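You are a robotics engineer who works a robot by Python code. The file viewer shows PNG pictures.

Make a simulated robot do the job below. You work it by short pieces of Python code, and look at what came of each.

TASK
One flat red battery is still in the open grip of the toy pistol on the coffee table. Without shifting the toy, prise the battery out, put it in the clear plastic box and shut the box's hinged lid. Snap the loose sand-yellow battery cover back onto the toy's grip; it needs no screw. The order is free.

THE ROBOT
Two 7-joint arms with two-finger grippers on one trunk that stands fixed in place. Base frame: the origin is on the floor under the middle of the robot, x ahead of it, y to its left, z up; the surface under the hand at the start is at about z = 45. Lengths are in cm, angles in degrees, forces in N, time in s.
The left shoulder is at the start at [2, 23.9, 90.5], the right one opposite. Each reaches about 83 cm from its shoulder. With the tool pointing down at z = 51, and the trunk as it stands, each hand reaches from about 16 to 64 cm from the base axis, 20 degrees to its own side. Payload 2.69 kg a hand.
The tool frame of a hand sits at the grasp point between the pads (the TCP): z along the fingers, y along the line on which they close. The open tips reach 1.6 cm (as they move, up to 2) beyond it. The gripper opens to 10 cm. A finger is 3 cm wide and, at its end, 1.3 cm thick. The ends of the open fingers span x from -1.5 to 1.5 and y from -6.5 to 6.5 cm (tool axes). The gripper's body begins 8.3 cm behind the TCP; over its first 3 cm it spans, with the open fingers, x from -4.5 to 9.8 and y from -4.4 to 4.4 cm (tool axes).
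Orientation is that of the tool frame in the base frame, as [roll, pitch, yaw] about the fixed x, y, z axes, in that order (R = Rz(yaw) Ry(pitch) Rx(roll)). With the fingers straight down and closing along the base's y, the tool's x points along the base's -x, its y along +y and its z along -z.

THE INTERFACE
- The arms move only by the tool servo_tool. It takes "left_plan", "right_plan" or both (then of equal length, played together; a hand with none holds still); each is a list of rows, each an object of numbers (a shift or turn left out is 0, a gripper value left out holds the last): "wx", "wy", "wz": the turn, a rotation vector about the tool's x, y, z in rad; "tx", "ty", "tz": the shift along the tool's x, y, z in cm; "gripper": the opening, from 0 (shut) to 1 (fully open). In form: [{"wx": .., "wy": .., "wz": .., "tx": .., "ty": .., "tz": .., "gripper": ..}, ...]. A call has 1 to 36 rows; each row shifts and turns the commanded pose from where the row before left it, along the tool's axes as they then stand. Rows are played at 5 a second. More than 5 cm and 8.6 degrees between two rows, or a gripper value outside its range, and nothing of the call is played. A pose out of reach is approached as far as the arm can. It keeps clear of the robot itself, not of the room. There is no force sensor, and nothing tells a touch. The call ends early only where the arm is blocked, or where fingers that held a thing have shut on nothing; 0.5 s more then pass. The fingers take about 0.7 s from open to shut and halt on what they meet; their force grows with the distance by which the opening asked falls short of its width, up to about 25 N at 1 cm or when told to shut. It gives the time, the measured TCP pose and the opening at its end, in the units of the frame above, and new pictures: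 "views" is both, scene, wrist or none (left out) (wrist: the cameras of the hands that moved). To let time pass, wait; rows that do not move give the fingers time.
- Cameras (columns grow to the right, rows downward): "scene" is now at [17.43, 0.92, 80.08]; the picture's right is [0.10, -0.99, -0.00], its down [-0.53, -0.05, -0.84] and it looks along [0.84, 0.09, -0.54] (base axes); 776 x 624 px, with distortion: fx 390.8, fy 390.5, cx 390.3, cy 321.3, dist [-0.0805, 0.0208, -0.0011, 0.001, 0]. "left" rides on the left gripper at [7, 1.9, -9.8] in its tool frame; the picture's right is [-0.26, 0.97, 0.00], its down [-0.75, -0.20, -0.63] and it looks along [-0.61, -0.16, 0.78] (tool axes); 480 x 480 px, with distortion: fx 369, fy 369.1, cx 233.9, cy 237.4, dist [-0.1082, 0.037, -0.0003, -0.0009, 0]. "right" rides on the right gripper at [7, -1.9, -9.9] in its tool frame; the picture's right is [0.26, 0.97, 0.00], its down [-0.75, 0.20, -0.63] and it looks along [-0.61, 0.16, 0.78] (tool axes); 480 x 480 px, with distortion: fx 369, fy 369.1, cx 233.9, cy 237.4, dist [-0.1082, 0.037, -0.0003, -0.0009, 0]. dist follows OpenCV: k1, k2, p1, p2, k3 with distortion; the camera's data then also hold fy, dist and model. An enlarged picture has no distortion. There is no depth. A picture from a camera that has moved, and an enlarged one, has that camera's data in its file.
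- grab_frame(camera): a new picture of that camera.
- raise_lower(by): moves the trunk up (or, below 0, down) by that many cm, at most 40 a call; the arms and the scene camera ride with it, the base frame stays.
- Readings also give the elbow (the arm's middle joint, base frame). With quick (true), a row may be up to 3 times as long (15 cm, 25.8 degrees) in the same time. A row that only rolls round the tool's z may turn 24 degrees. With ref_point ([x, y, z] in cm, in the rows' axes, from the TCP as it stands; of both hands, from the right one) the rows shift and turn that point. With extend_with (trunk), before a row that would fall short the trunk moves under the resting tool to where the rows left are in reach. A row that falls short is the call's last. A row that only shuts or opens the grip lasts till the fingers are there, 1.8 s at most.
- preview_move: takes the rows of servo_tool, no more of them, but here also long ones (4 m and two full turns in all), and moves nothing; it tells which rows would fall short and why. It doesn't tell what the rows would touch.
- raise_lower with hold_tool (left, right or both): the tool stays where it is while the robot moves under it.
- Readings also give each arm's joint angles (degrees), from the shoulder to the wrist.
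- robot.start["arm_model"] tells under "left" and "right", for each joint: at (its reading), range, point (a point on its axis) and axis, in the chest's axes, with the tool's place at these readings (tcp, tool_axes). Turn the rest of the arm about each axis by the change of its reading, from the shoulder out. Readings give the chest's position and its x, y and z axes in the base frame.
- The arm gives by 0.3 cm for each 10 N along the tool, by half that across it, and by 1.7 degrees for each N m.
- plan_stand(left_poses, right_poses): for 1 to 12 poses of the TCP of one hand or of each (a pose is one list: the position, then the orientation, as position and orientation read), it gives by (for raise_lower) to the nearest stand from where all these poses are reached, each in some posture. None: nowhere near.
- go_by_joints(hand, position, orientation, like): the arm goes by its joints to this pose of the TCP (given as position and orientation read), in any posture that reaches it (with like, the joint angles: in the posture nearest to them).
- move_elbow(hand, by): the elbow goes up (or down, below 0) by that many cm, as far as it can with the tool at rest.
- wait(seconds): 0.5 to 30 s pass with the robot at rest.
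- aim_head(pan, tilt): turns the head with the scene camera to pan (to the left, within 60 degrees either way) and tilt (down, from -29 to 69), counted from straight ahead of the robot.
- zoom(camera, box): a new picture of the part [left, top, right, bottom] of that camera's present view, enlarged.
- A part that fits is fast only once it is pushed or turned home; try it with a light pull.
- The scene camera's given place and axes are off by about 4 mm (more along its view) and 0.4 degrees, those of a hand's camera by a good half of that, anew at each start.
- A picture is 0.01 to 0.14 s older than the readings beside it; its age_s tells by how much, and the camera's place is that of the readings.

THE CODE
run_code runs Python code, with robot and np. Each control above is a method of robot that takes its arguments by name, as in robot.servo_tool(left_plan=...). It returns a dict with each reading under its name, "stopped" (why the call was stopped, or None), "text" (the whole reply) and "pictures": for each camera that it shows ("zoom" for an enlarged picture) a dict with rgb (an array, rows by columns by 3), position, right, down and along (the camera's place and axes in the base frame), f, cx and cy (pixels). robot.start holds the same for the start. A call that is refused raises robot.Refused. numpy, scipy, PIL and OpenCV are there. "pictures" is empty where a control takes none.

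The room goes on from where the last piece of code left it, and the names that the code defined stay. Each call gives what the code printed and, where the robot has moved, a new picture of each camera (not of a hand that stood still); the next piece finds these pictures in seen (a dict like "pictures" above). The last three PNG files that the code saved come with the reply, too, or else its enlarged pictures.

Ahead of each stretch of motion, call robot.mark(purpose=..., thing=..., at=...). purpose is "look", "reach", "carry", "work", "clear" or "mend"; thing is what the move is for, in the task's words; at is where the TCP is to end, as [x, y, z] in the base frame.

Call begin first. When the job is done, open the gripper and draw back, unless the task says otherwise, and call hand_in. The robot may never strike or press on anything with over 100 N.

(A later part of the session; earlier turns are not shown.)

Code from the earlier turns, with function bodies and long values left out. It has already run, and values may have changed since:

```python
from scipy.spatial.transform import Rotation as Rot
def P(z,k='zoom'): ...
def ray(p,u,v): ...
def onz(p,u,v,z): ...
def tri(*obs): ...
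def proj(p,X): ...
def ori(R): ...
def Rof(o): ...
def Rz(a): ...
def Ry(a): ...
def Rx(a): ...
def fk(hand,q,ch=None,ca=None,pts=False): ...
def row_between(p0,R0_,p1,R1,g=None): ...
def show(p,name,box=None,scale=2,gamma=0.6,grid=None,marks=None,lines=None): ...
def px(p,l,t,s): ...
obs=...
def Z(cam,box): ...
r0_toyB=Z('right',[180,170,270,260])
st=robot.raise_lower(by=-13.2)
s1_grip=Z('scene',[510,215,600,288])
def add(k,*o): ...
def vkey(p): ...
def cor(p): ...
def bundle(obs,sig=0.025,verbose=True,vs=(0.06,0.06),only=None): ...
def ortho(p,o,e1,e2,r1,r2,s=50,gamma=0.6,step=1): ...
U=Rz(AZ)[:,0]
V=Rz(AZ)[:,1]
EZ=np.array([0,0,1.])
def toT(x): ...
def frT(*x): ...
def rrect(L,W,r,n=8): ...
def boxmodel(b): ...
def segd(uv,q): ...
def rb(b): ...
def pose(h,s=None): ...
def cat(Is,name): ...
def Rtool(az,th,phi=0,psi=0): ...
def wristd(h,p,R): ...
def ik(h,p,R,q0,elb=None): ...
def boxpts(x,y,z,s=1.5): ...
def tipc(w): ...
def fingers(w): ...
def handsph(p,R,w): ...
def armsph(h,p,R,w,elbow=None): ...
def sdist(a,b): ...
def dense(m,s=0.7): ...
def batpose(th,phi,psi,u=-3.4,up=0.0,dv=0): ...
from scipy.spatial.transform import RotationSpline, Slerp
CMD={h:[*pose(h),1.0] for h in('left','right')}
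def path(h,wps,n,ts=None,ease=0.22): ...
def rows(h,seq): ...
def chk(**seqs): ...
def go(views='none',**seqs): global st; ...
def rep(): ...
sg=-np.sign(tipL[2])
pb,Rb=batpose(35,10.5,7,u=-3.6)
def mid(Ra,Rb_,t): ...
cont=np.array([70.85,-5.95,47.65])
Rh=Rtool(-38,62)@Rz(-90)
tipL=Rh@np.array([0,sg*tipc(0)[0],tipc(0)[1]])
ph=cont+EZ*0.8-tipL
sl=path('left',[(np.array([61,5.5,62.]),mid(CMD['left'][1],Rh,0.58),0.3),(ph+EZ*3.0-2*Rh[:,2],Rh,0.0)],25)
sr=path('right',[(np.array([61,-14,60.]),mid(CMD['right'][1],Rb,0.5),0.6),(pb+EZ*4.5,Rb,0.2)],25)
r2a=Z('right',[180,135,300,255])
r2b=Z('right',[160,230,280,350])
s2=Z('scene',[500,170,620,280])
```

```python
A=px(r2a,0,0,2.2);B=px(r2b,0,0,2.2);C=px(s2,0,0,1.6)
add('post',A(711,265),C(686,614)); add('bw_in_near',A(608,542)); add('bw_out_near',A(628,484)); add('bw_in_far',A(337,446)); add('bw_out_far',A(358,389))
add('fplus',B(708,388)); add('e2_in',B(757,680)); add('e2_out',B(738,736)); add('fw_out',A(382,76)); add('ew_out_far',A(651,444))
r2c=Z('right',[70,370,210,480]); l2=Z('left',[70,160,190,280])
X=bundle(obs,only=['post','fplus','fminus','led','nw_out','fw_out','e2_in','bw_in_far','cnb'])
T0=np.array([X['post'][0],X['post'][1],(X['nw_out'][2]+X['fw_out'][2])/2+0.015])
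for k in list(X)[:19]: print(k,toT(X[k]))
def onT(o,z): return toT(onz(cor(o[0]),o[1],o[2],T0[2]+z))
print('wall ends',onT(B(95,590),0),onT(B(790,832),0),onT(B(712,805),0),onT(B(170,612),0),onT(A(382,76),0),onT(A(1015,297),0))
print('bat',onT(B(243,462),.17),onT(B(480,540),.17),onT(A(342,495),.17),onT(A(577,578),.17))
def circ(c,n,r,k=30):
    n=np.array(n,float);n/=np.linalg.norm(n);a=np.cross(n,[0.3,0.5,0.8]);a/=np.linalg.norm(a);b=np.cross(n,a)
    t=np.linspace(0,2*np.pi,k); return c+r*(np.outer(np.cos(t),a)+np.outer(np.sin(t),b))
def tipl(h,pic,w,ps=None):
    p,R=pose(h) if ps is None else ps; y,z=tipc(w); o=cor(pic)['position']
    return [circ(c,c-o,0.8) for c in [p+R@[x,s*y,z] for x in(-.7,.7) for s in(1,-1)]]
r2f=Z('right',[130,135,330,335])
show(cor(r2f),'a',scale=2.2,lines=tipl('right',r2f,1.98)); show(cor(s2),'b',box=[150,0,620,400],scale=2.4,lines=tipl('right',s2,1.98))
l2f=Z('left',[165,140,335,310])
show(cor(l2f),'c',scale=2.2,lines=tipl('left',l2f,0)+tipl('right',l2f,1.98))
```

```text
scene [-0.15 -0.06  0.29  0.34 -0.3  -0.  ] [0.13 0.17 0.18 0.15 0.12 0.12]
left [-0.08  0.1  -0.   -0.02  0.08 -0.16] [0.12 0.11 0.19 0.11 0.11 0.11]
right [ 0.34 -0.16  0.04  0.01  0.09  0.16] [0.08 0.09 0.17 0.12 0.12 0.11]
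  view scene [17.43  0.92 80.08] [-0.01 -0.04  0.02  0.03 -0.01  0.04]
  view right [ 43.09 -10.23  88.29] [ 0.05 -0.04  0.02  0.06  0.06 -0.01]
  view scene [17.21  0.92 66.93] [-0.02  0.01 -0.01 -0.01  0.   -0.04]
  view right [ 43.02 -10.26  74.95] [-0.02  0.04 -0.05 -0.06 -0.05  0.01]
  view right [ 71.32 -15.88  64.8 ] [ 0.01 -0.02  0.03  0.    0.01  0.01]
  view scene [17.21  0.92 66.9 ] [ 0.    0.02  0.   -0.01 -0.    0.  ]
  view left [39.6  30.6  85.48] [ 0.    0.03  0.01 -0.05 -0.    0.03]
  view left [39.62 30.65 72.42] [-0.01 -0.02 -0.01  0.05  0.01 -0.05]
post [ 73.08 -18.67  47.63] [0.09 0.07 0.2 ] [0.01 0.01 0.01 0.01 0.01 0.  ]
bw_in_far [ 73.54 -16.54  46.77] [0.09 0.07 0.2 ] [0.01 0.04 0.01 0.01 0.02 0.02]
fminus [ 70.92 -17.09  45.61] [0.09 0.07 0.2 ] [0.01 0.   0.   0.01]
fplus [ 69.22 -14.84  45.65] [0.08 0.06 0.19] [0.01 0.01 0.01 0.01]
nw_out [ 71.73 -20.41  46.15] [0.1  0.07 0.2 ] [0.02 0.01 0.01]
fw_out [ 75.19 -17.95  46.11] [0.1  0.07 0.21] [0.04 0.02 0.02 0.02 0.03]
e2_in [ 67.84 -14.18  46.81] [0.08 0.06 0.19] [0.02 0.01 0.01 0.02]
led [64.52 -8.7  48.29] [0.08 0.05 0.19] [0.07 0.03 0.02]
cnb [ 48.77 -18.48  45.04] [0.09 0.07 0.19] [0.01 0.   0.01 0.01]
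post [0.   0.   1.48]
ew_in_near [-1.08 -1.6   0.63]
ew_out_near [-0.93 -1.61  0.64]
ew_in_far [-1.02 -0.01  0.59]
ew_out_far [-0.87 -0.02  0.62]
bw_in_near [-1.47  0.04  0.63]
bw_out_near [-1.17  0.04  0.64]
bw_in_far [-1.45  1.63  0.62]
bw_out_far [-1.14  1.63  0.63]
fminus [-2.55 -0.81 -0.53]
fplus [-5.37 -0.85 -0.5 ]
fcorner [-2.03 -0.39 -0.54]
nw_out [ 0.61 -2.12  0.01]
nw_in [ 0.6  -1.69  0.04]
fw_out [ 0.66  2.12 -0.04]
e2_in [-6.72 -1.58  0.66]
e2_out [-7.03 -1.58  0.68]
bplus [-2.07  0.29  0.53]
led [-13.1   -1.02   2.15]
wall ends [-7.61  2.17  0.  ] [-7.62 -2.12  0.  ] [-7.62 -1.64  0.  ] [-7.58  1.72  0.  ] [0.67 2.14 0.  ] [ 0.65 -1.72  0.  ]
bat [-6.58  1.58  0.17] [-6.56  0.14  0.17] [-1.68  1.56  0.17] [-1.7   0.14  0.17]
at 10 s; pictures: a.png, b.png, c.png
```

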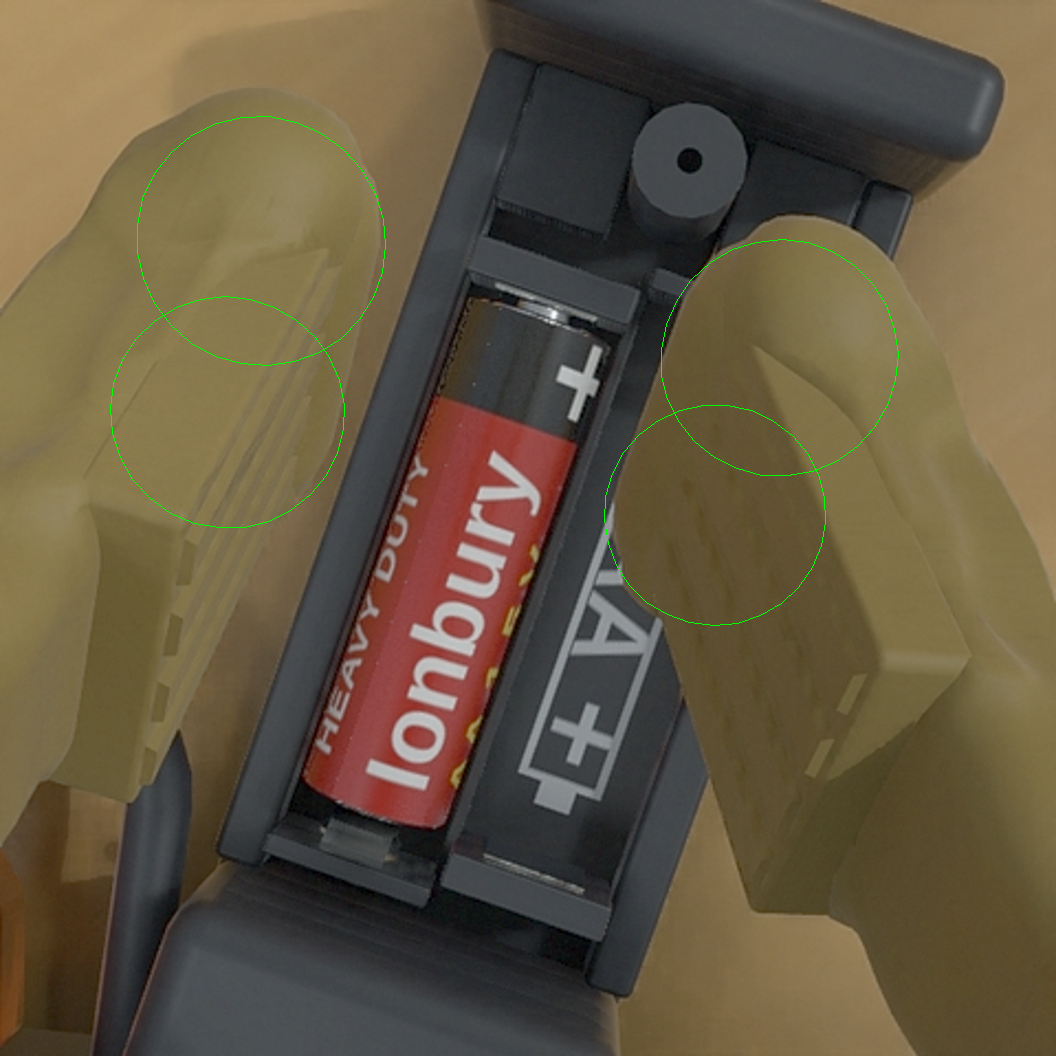

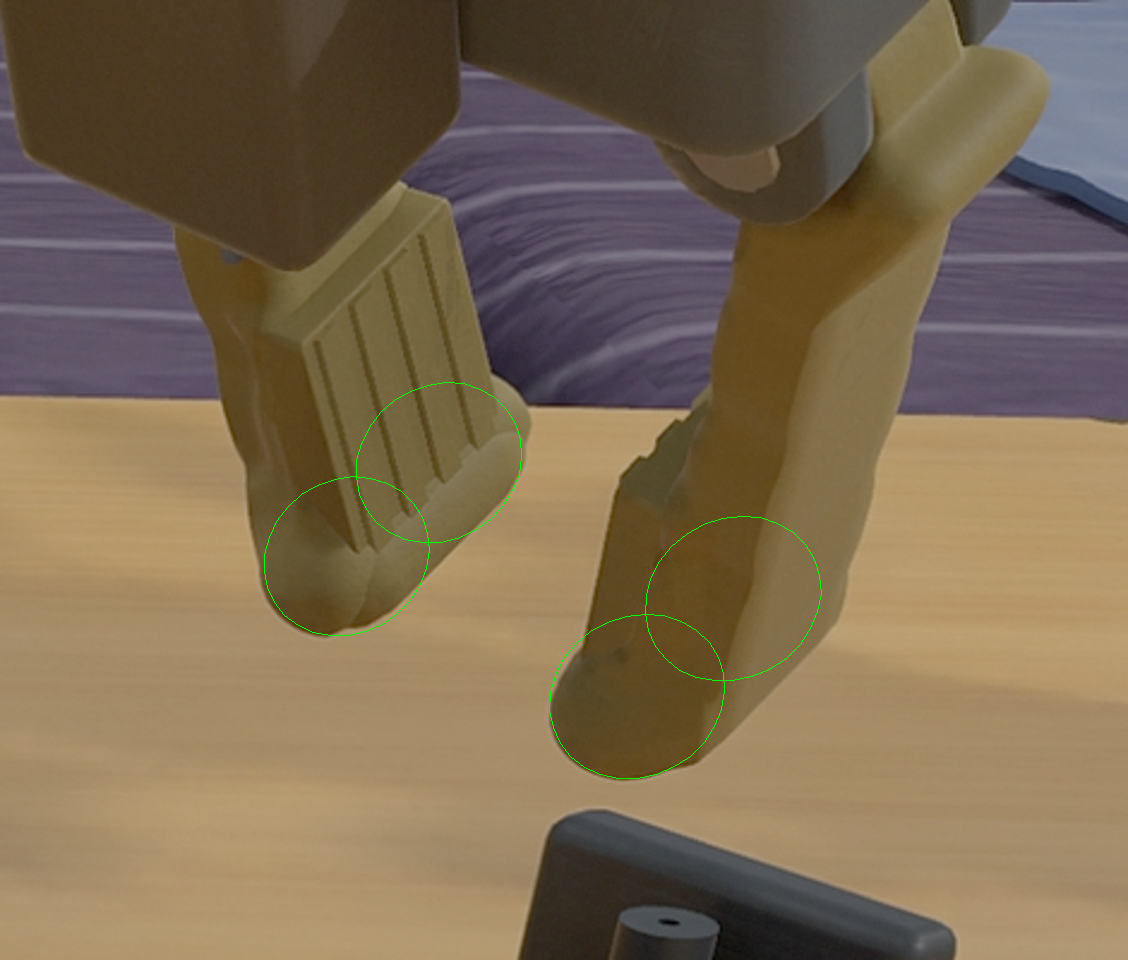

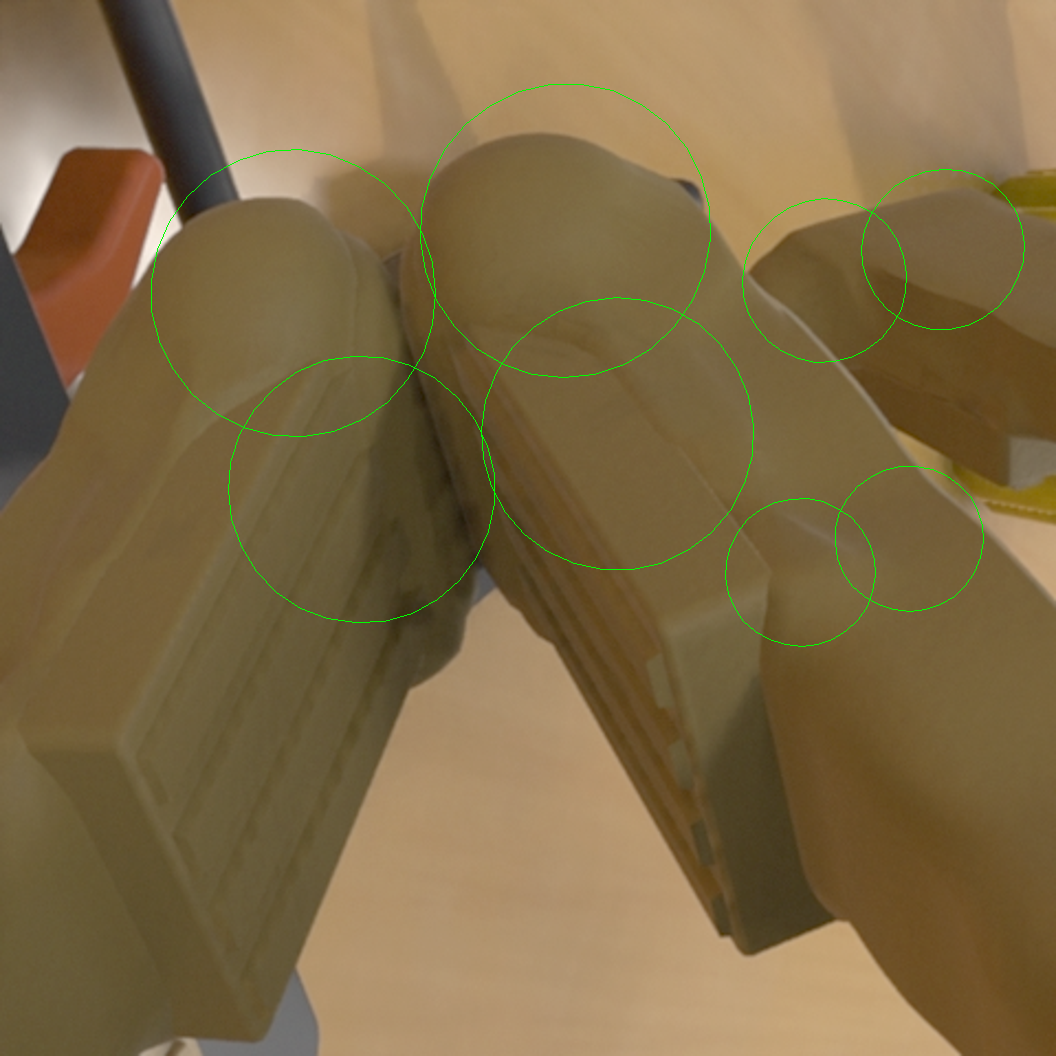

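```python
s2b=Z('scene',[450,215,540,288])
show(l2,'a',scale=2,grid=50); show(s2b,'b',box=[0,80,776,400],scale=1.7,grid=50); show(r0_toyB,'c',scale=2,grid=50)
```

```text
at 10 s; pictures: a.png, b.png, c.png
```

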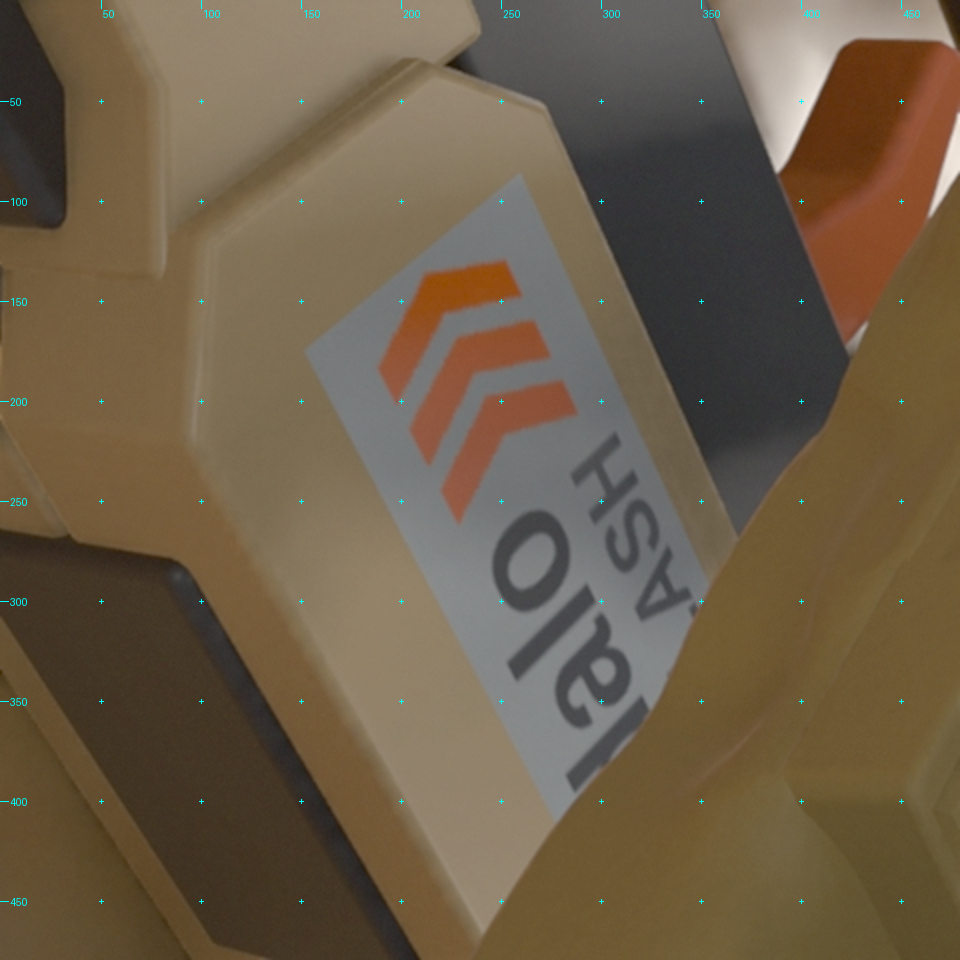

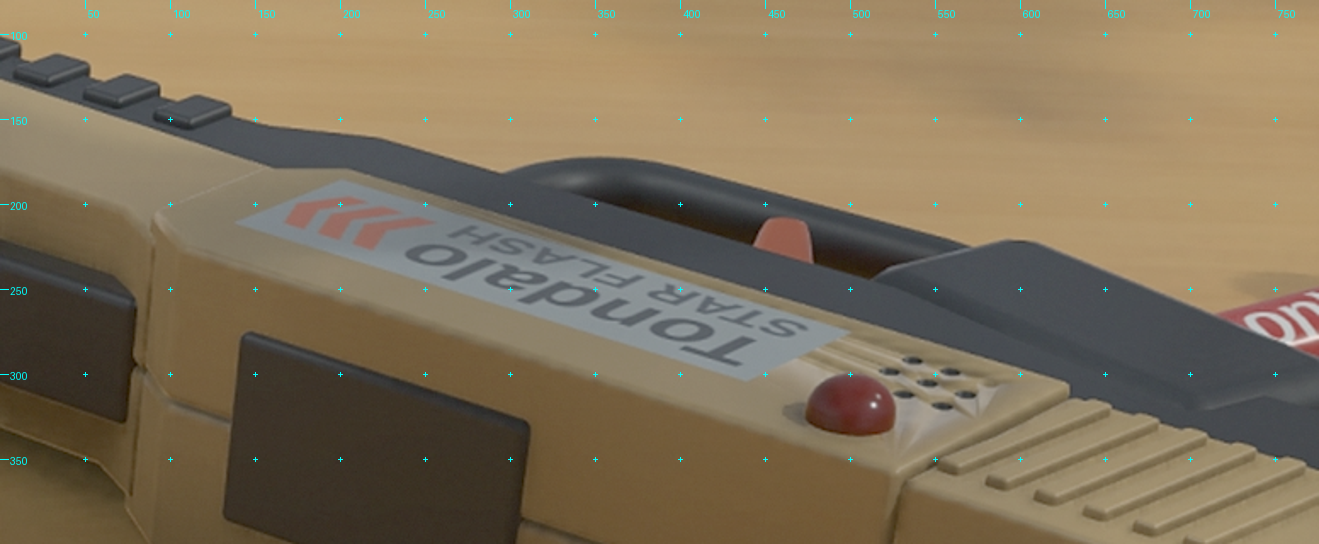

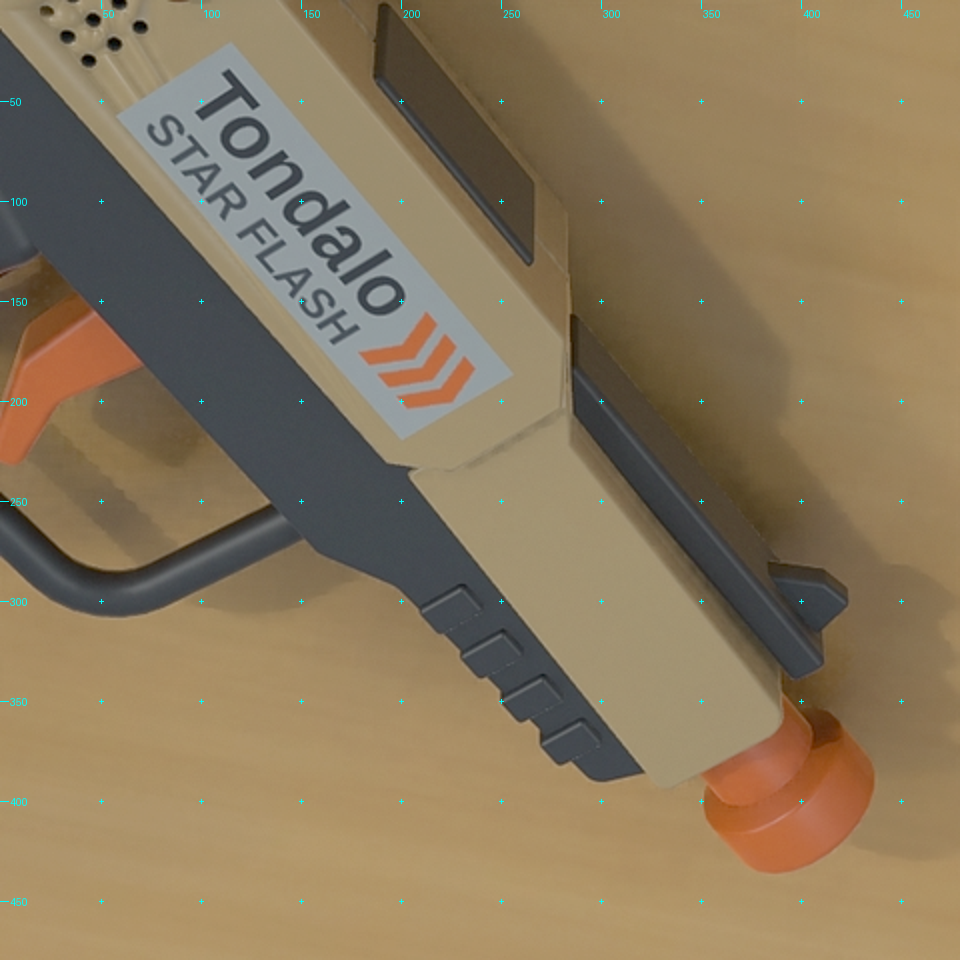

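```python
A=px(l2,0,0,2);B=px(s2b,0,80,1.7);C=px(r0_toyB,0,0,2)
add('st1',A(521,173),B(335,180),C(402,440)); add('st2',A(304,349),B(236,223),C(514,374))
add('st3',B(853,330),C(116,117)); add('st4',B(747,381),C(233,42)); add('frc',B(381,139),C(319,551)); add('slc',A(545,106),B(345,170),C(386,461))
del obs['led']
X=bundle(obs,only=['post','nw_out','fw_out','cnb','st1','st2','st3','st4','frc','slc'],verbose=False)
T0=np.array([X['post'][0],X['post'][1],(X['nw_out'][2]+X['fw_out'][2])/2+0.015]); print(T0)
# divider height: overlay lines at z=-0.2,-0.1,0
L=[(np.array([frT(-6,-0.05,z),frT(-1.5,-0.05,z)]),c) for z,c in((0,(255,0,0)),(-0.2,(0,255,0)))]
L+=[(circ(frT(-2.6,0.85,0.17),U,0.715),(255,255,0))]
show(cor(s1_grip),'a',box=[200,180,560,400],scale=3,lines=L)
```

```text
scene [-0.15 -0.07  0.15  0.27 -0.32 -0.07] [0.12 0.15 0.16 0.14 0.12 0.12]
left [-0.02 -0.12 -0.07 -0.08  0.03 -0.24] [0.1  0.08 0.15 0.11 0.11 0.11]
right [ 0.37 -0.15 -0.06  0.07  0.1   0.08] [0.08 0.09 0.13 0.12 0.12 0.1 ]
post [ 73.03 -18.68  47.64] [0.07 0.07 0.13] [0.01 0.01 0.02 0.01 0.01 0.01]
nw_out [ 71.68 -20.43  46.16] [0.08 0.07 0.13] [0.02 0.01 0.01]
fw_out [ 75.14 -17.96  46.1 ] [0.08 0.07 0.13] [0.04 0.03 0.02 0.02 0.03]
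cnb [ 48.67 -18.53  45.06] [0.08 0.06 0.13] [0.01 0.01 0.01 0.01]
st1 [70.23 -4.77 48.11] [0.06 0.05 0.12] [0.01 0.03 0.02]
st2 [68.93 -3.69 48.1 ] [0.06 0.05 0.11] [0.01 0.02 0.01]
st3 [66.61 -9.08 48.14] [0.07 0.05 0.12] [0.   0.01]
st4 [65.3  -7.96 48.14] [0.07 0.05 0.12] [0.01 0.01]
frc [72.43 -5.38 47.76] [0.08 0.05 0.12] [0.01 0.01]
slc [70.64 -4.88 48.05] [0.06 0.05 0.12] [0.   0.02 0.02]
[ 73.03 -18.68  46.14]
at 10 s; pictures: a.png
```

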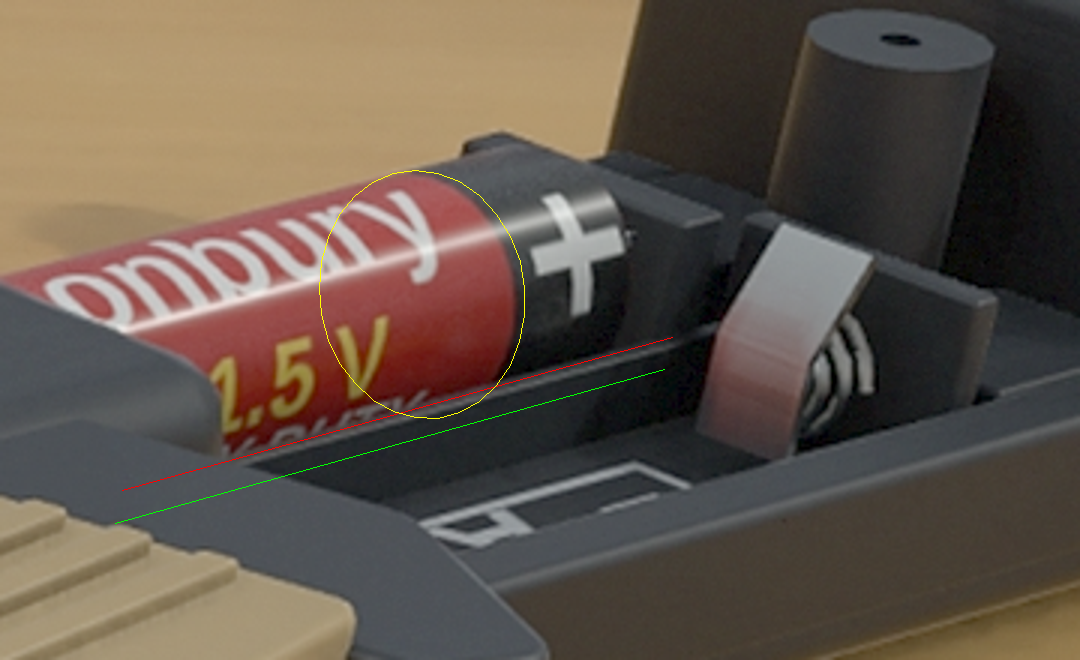

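```python
cont=np.array([70.55,-6.3,47.76]); tipL=Rh@np.array([0,sg*0.78,0.9]); ph=cont+EZ*0.8-tipL+np.array([0.12,0,-0.08])
pb,Rb=batpose(35,9.5,6.5,u=-3.7,dv=0.03)
print(pb,wristd('right',pb,Rb))
sl=path('left',[(ph+EZ*0.8,Rh),(ph-EZ*0.25,Rh)],8,ts=[0.6,1]); sr=path('right',[(pb+EZ*0.9,Rb)],8)
chk(left=sl,right=sr)
robot.mark(purpose='reach',thing='battery',at=list(pb))
go(left=sl,right=sr)
r3=Z('right',[130,100,330,300]); s3=Z('scene',[470,190,600,295]); l3=Z('left',[120,80,340,300])
show(r3,'a',scale=2); show(s3,'b',scale=1.6); show(l3,'c',scale=1.6)
```

```text
[ 71.23 -15.33  48.15] 62.62893121871735
left 8 max step 1.08 0.0 wrist 60.34
right 8 max step 0.55 0.18 wrist 62.45
every row is in reach
arm-arm [2.3 1.8 1.4 1.1 1.  0.9 0.7 0.7]
left box [3.  3.9 4.9 5.4 5.6 5.4 5.3 5.3] low 47.38
right box [20.  19.9 19.7 19.5 19.3 19.2 19.1 19. ] low 46.64
left t 12.1 [70.07 -5.91 49.85] err [-0.26  0.13  0.51] [-0.11 -0.3  -0.2 ] w 0.0 q [84.8, 2.6, 59.9, 51.0, -159.4, -7.3, -1.7] elb [34.07, 22.66, 72.77]
right t 12.1 [ 71.07 -15.2   49.06] err [-0.16  0.13  0.01] [-0.06  0.29 -0.36] w 1.98 q [95.9, -12.4, 10.8, 33.8, -53.1, -46.2, -85.1] elb [33.34, -16.24, 77.56]
at 12 s; pictures: scene, right, left, a.png, b.png, c.png
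```

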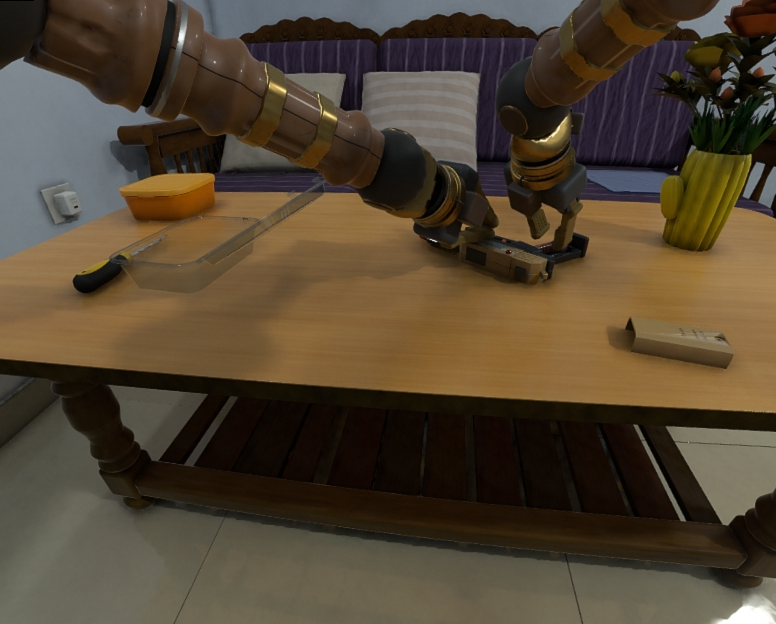

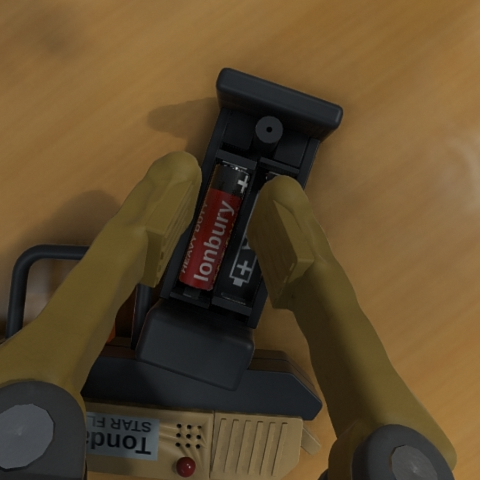

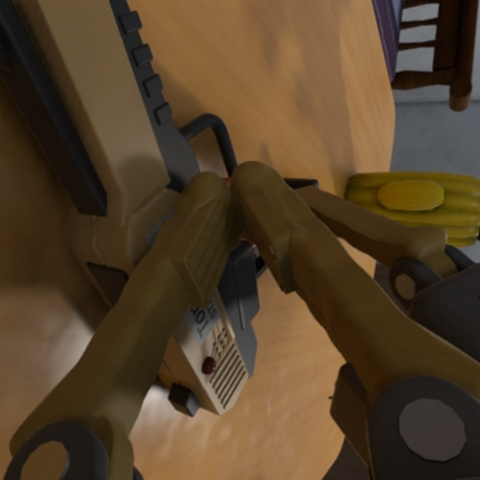

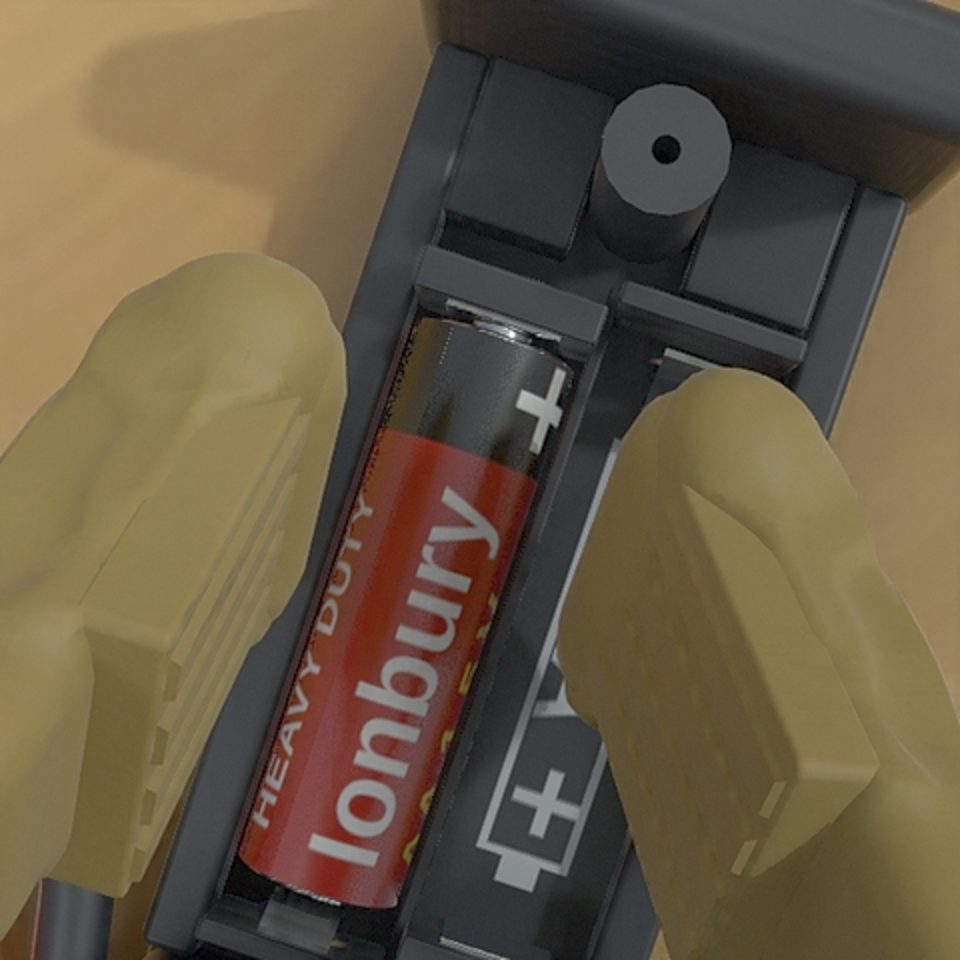

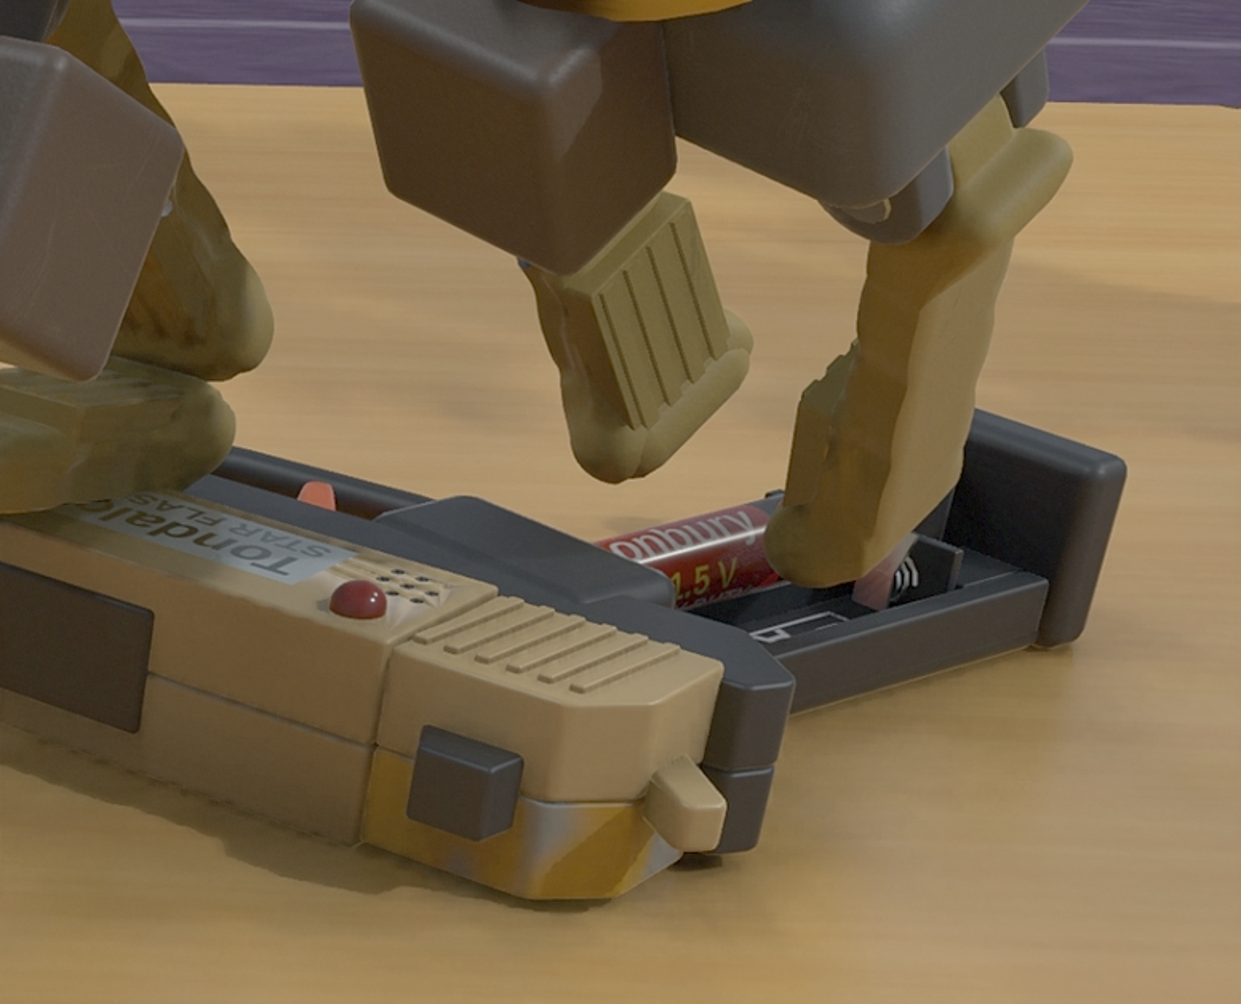

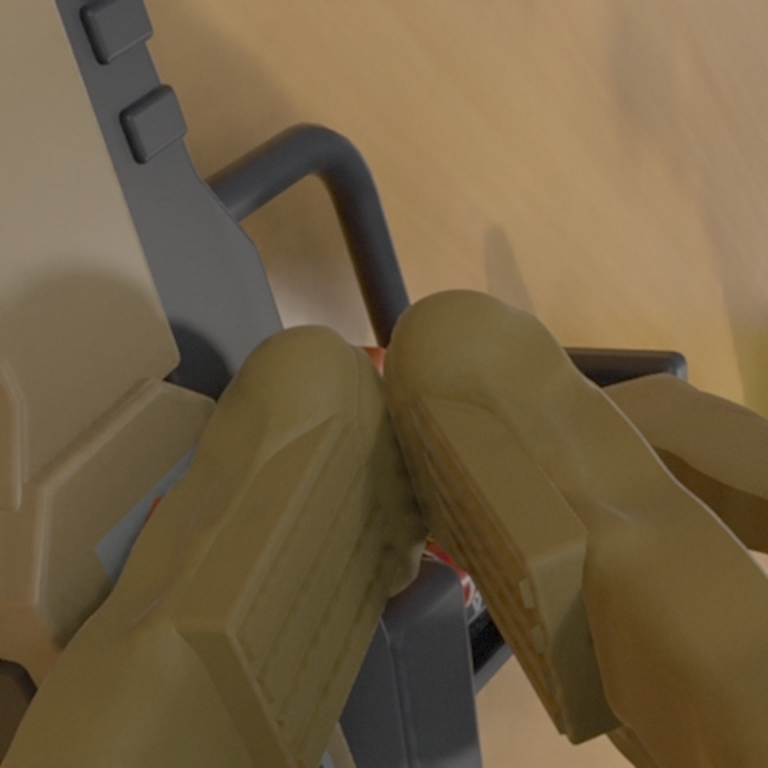

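```python
A=px(r3,0,0,2)
for k,o in [('post',A(666,150)),('fplus',A(545,805)),('bw_out_near',A(610,308)),('bw_out_far',A(428,243)),('nw_out',A(908,201)),('fw_out',A(438,41)),('ew_out_near',A(807,341)),('ew_out_far',A(624,281))]:
    print(k,toT(onz(cor(o[0]),o[1],o[2],X[k][2]))-toT(X[k])); add(k,o)
p,R=pose('right'); y,z=tipc(1.98)
print([toT(p+R@[-0.7,s*y,z]) for s in(1,-1)])
show(cor(s3),'a',box=[300,80,720,460],scale=2.4,lines=tipl('right',s3,1.98),marks=[X['nw_out'],X['ew_out_near'],X['fcorner']])
```

```text
post [-0.01  0.09  0.  ]
fplus [-0.03  0.12  0.  ]
bw_out_near [0.   0.08 0.  ]
bw_out_far [0.01 0.1  0.  ]
nw_out [0.01 0.06 0.  ]
fw_out [0.01 0.13 0.  ]
ew_out_near [0.01 0.08 0.  ]
ew_out_far [-0.04  0.1   0.  ]
[array([-3.69, -1.03,  1.31]), array([-4.07,  2.44,  1.87])]
at 12 s; pictures: a.png
```

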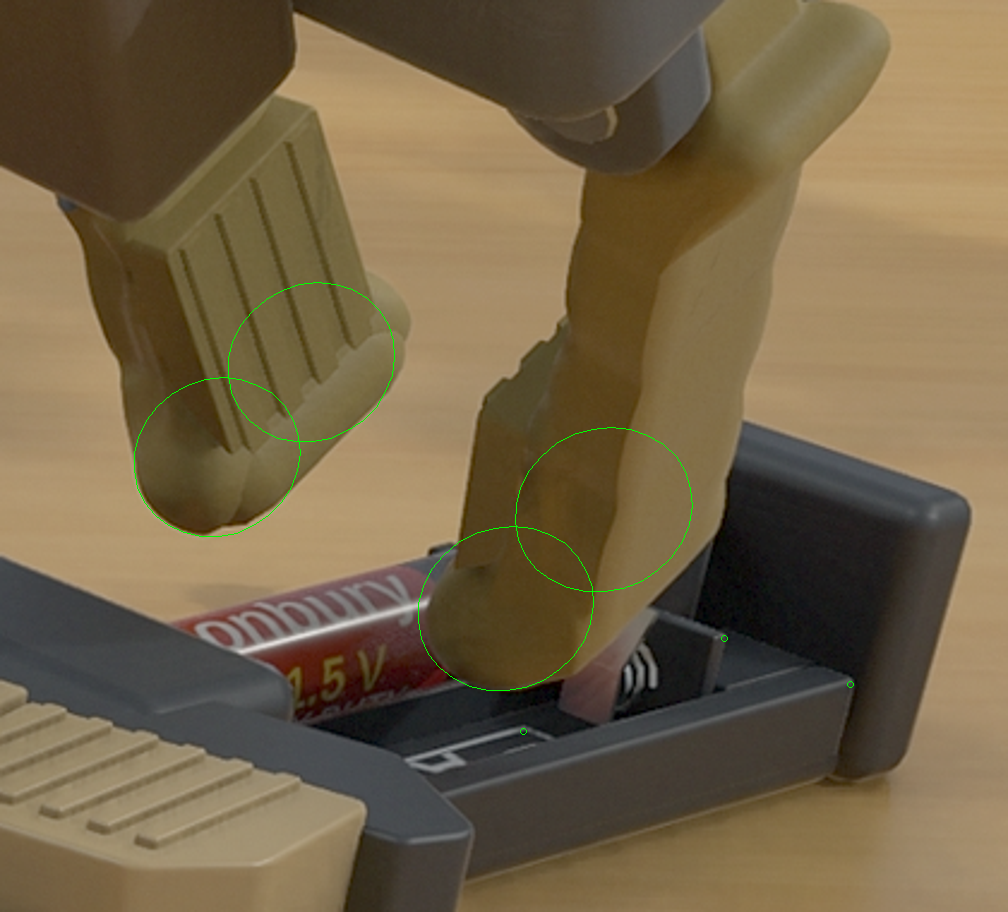

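```python
p0=CMD['right'][0]; pg=p0+0.15*V+0.15*U-1.08*EZ
print(wristd('right',pg,Rb))
sr=path('right',[(p0+0.15*V+0.15*U-0.35*EZ,Rb,0.165),(pg,Rb,0.165)],5,ts=[0.35,1]); sr=[(a,b,0.165) for a,b,c in sr]+[(pg,Rb,0.165)]
chk(right=sr)
robot.mark(purpose='reach',thing='battery',at=list(pg))
go(right=sr)
r4=Z('right',[130,100,330,300]); s4=Z('scene',[505,205,600,282])
go(right=[(pg,Rb,0.0)])
r5=Z('right',[130,100,330,300]); s5=Z('scene',[505,205,600,282])
show(s4,'a',scale=1.3); show(s5,'b',scale=1.3); show(r5,'c',scale=2)
```

```text
62.856687183191156
right 6 max step 0.29 0.0 wrist 62.86
every row is in reach
arm-arm [0.7 0.6 0.4 0.3 0.2 0.2]
right box [19.1 19.1 19.  18.9 18.8 18.8] low 45.6
left t 13.4 [70.07 -5.89 49.79] err [-0.26  0.15  0.45] [-0.12 -0.16 -0.2 ] w 0.0 q [84.9, 2.3, 59.6, 50.6, -159.1, -7.0, -1.6] elb [34.37, 22.84, 73.15]
right t 13.4 [ 71.28 -15.23  48.03] err [-0.16  0.13  0.06] [ 0.06  0.47 -0.42] w 1.6 q [93.3, -12.4, 10.8, 30.3, -52.9, -46.8, -86.2] elb [33.63, -16.15, 76.25]
left t 14.0 [70.1  -5.9  49.79] err [-0.23  0.14  0.45] [-0.19 -0.24 -0.2 ] w 0.0 q [84.8, 2.3, 59.6, 50.5, -159.1, -6.9, -1.6] elb [33.93, 22.43, 73.06]
right t 14.0 [ 71.35 -15.37  48.02] err [-0.09 -0.01  0.05] [ 0.04  0.66 -0.53] w 1.27 q [92.6, -12.5, 11.1, 28.7, -52.7, -47.6, -87.1] elb [33.63, -16.29, 75.97]
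at 14 s; pictures: scene, right, a.png, b.png, c.png
```

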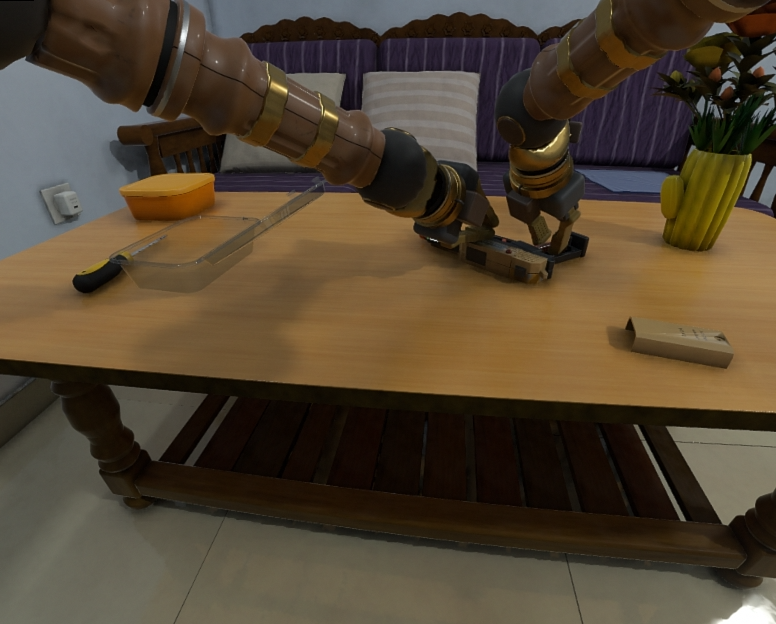

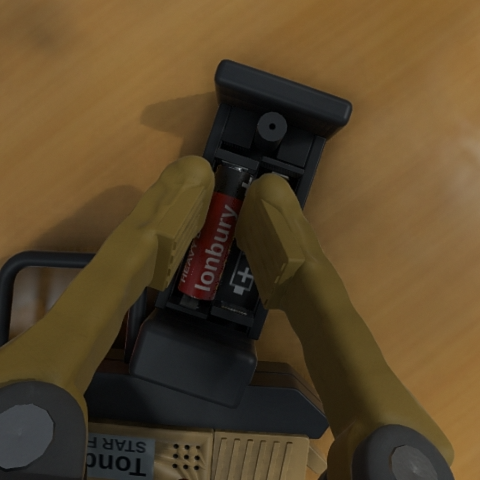

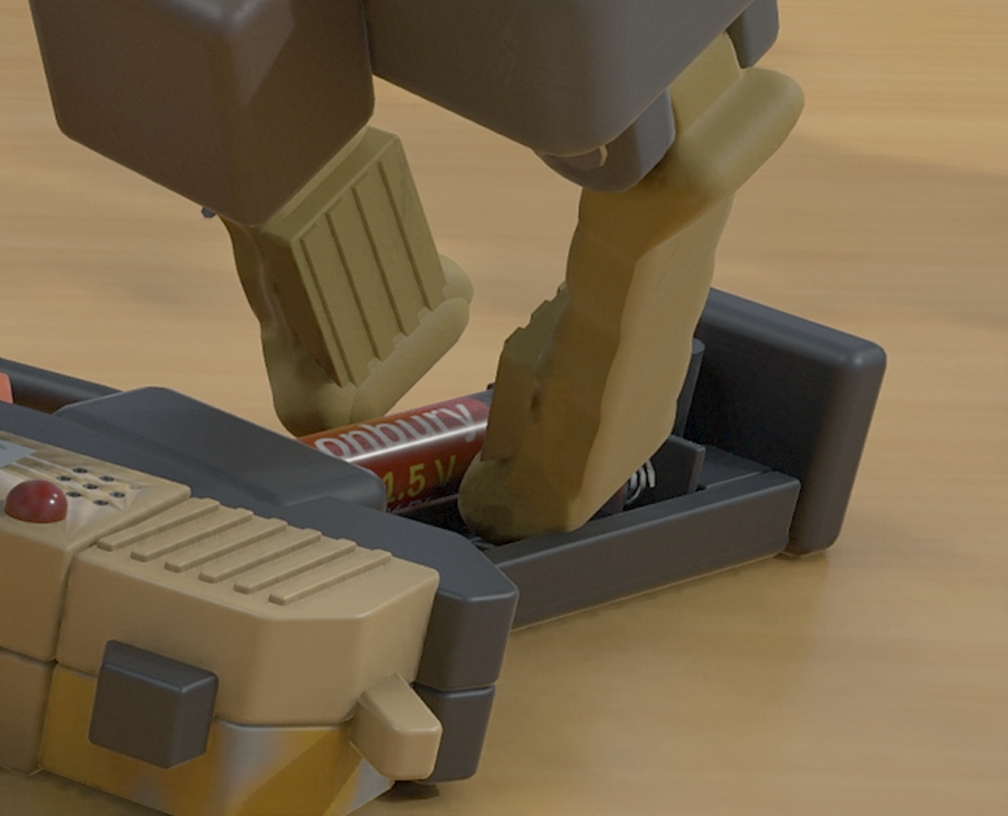

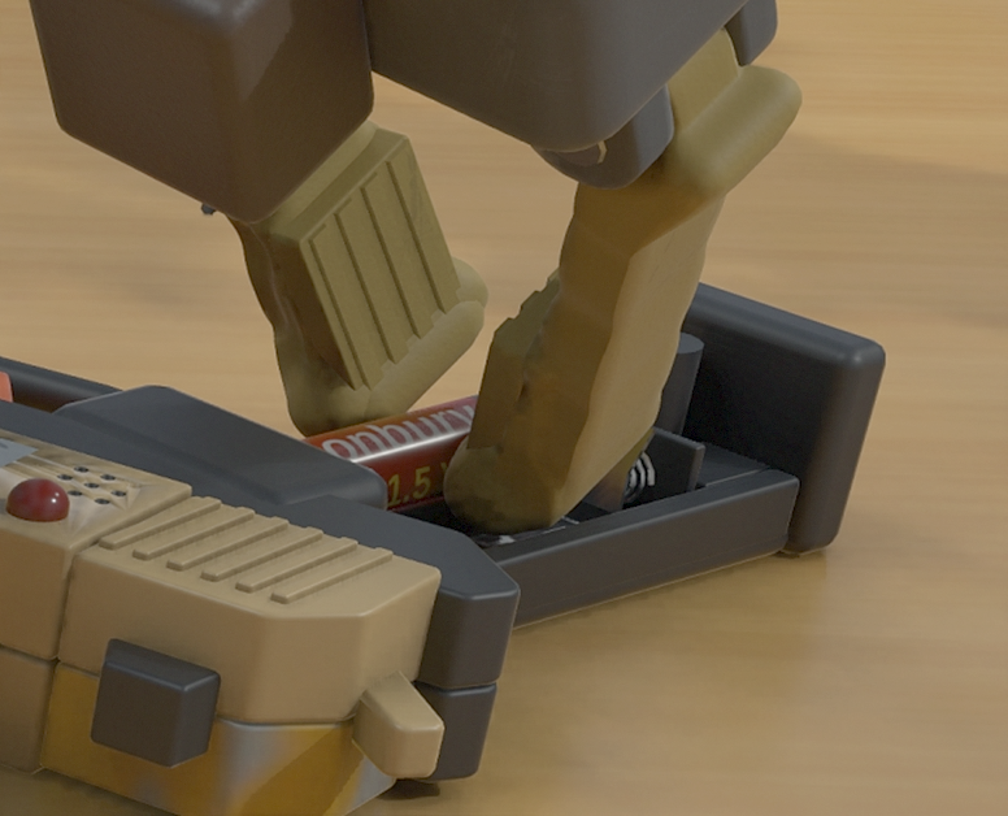

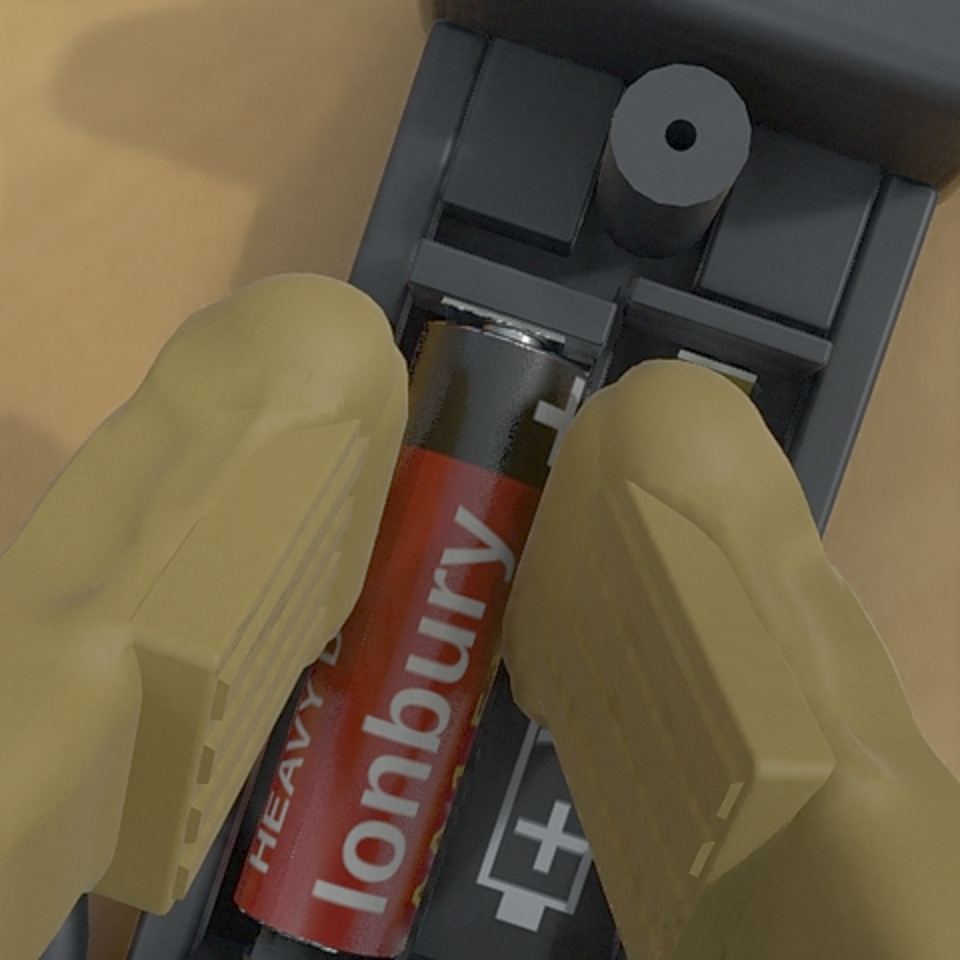

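```python
def about(p,R,c,axis,deg):
    Q=Rot.from_rotvec(np.radians(deg)*np.array(axis)).as_matrix(); return c+Q@(p-c),Q@R
cm=frT(-6.5,0.85,0.17)
p1,R1=about(pg-0.12*U+0.3*EZ,Rb,cm,V,-4)
p2,R2=about(pg-0.15*U+1.9*EZ,Rb,cm,V,-8)
sr=path('right',[(p1,R1),(p2,R2)],11,ts=[0.4,1])
chk(right=sr)
robot.mark(purpose='work',thing='battery',at=list(p2))
go(right=sr)
r6=Z('right',[120,90,350,320]); s6=Z('scene',[495,195,605,285])
show(s6,'a',scale=1.3); show(r6,'b',scale=2)
```

```text
right 11 max step 0.41 1.21 wrist 62.83
every row is in reach
arm-arm [ 0.1 -0.1 -0.3 -0.5 -0.7 -0.8 -0.9 -0.9 -0.9 -0.9 -0.8]
right box [18.7 18.5 18.2 17.9 17.7 17.4 17.3 17.1 17.1 17.  17. ] low 45.85
left t 16.5 [70.12 -5.88 49.78] err [-0.21  0.16  0.44] [-0.11 -0.3  -0.2 ] w 0.0 q [84.8, 2.3, 59.6, 50.4, -159.2, -6.9, -1.6] elb [33.93, 22.43, 73.06]
right t 16.5 [ 70.67 -14.65  50.3 ] err [-0.37  0.17  0.08] [-0.09 -0.01 -0.39] w 0.0 q [98.8, -17.2, 3.6, 40.4, -58.1, -44.4, -74.0] elb [32.73, -14.07, 79.06]
at 16 s; pictures: scene, right, a.png, b.png
```

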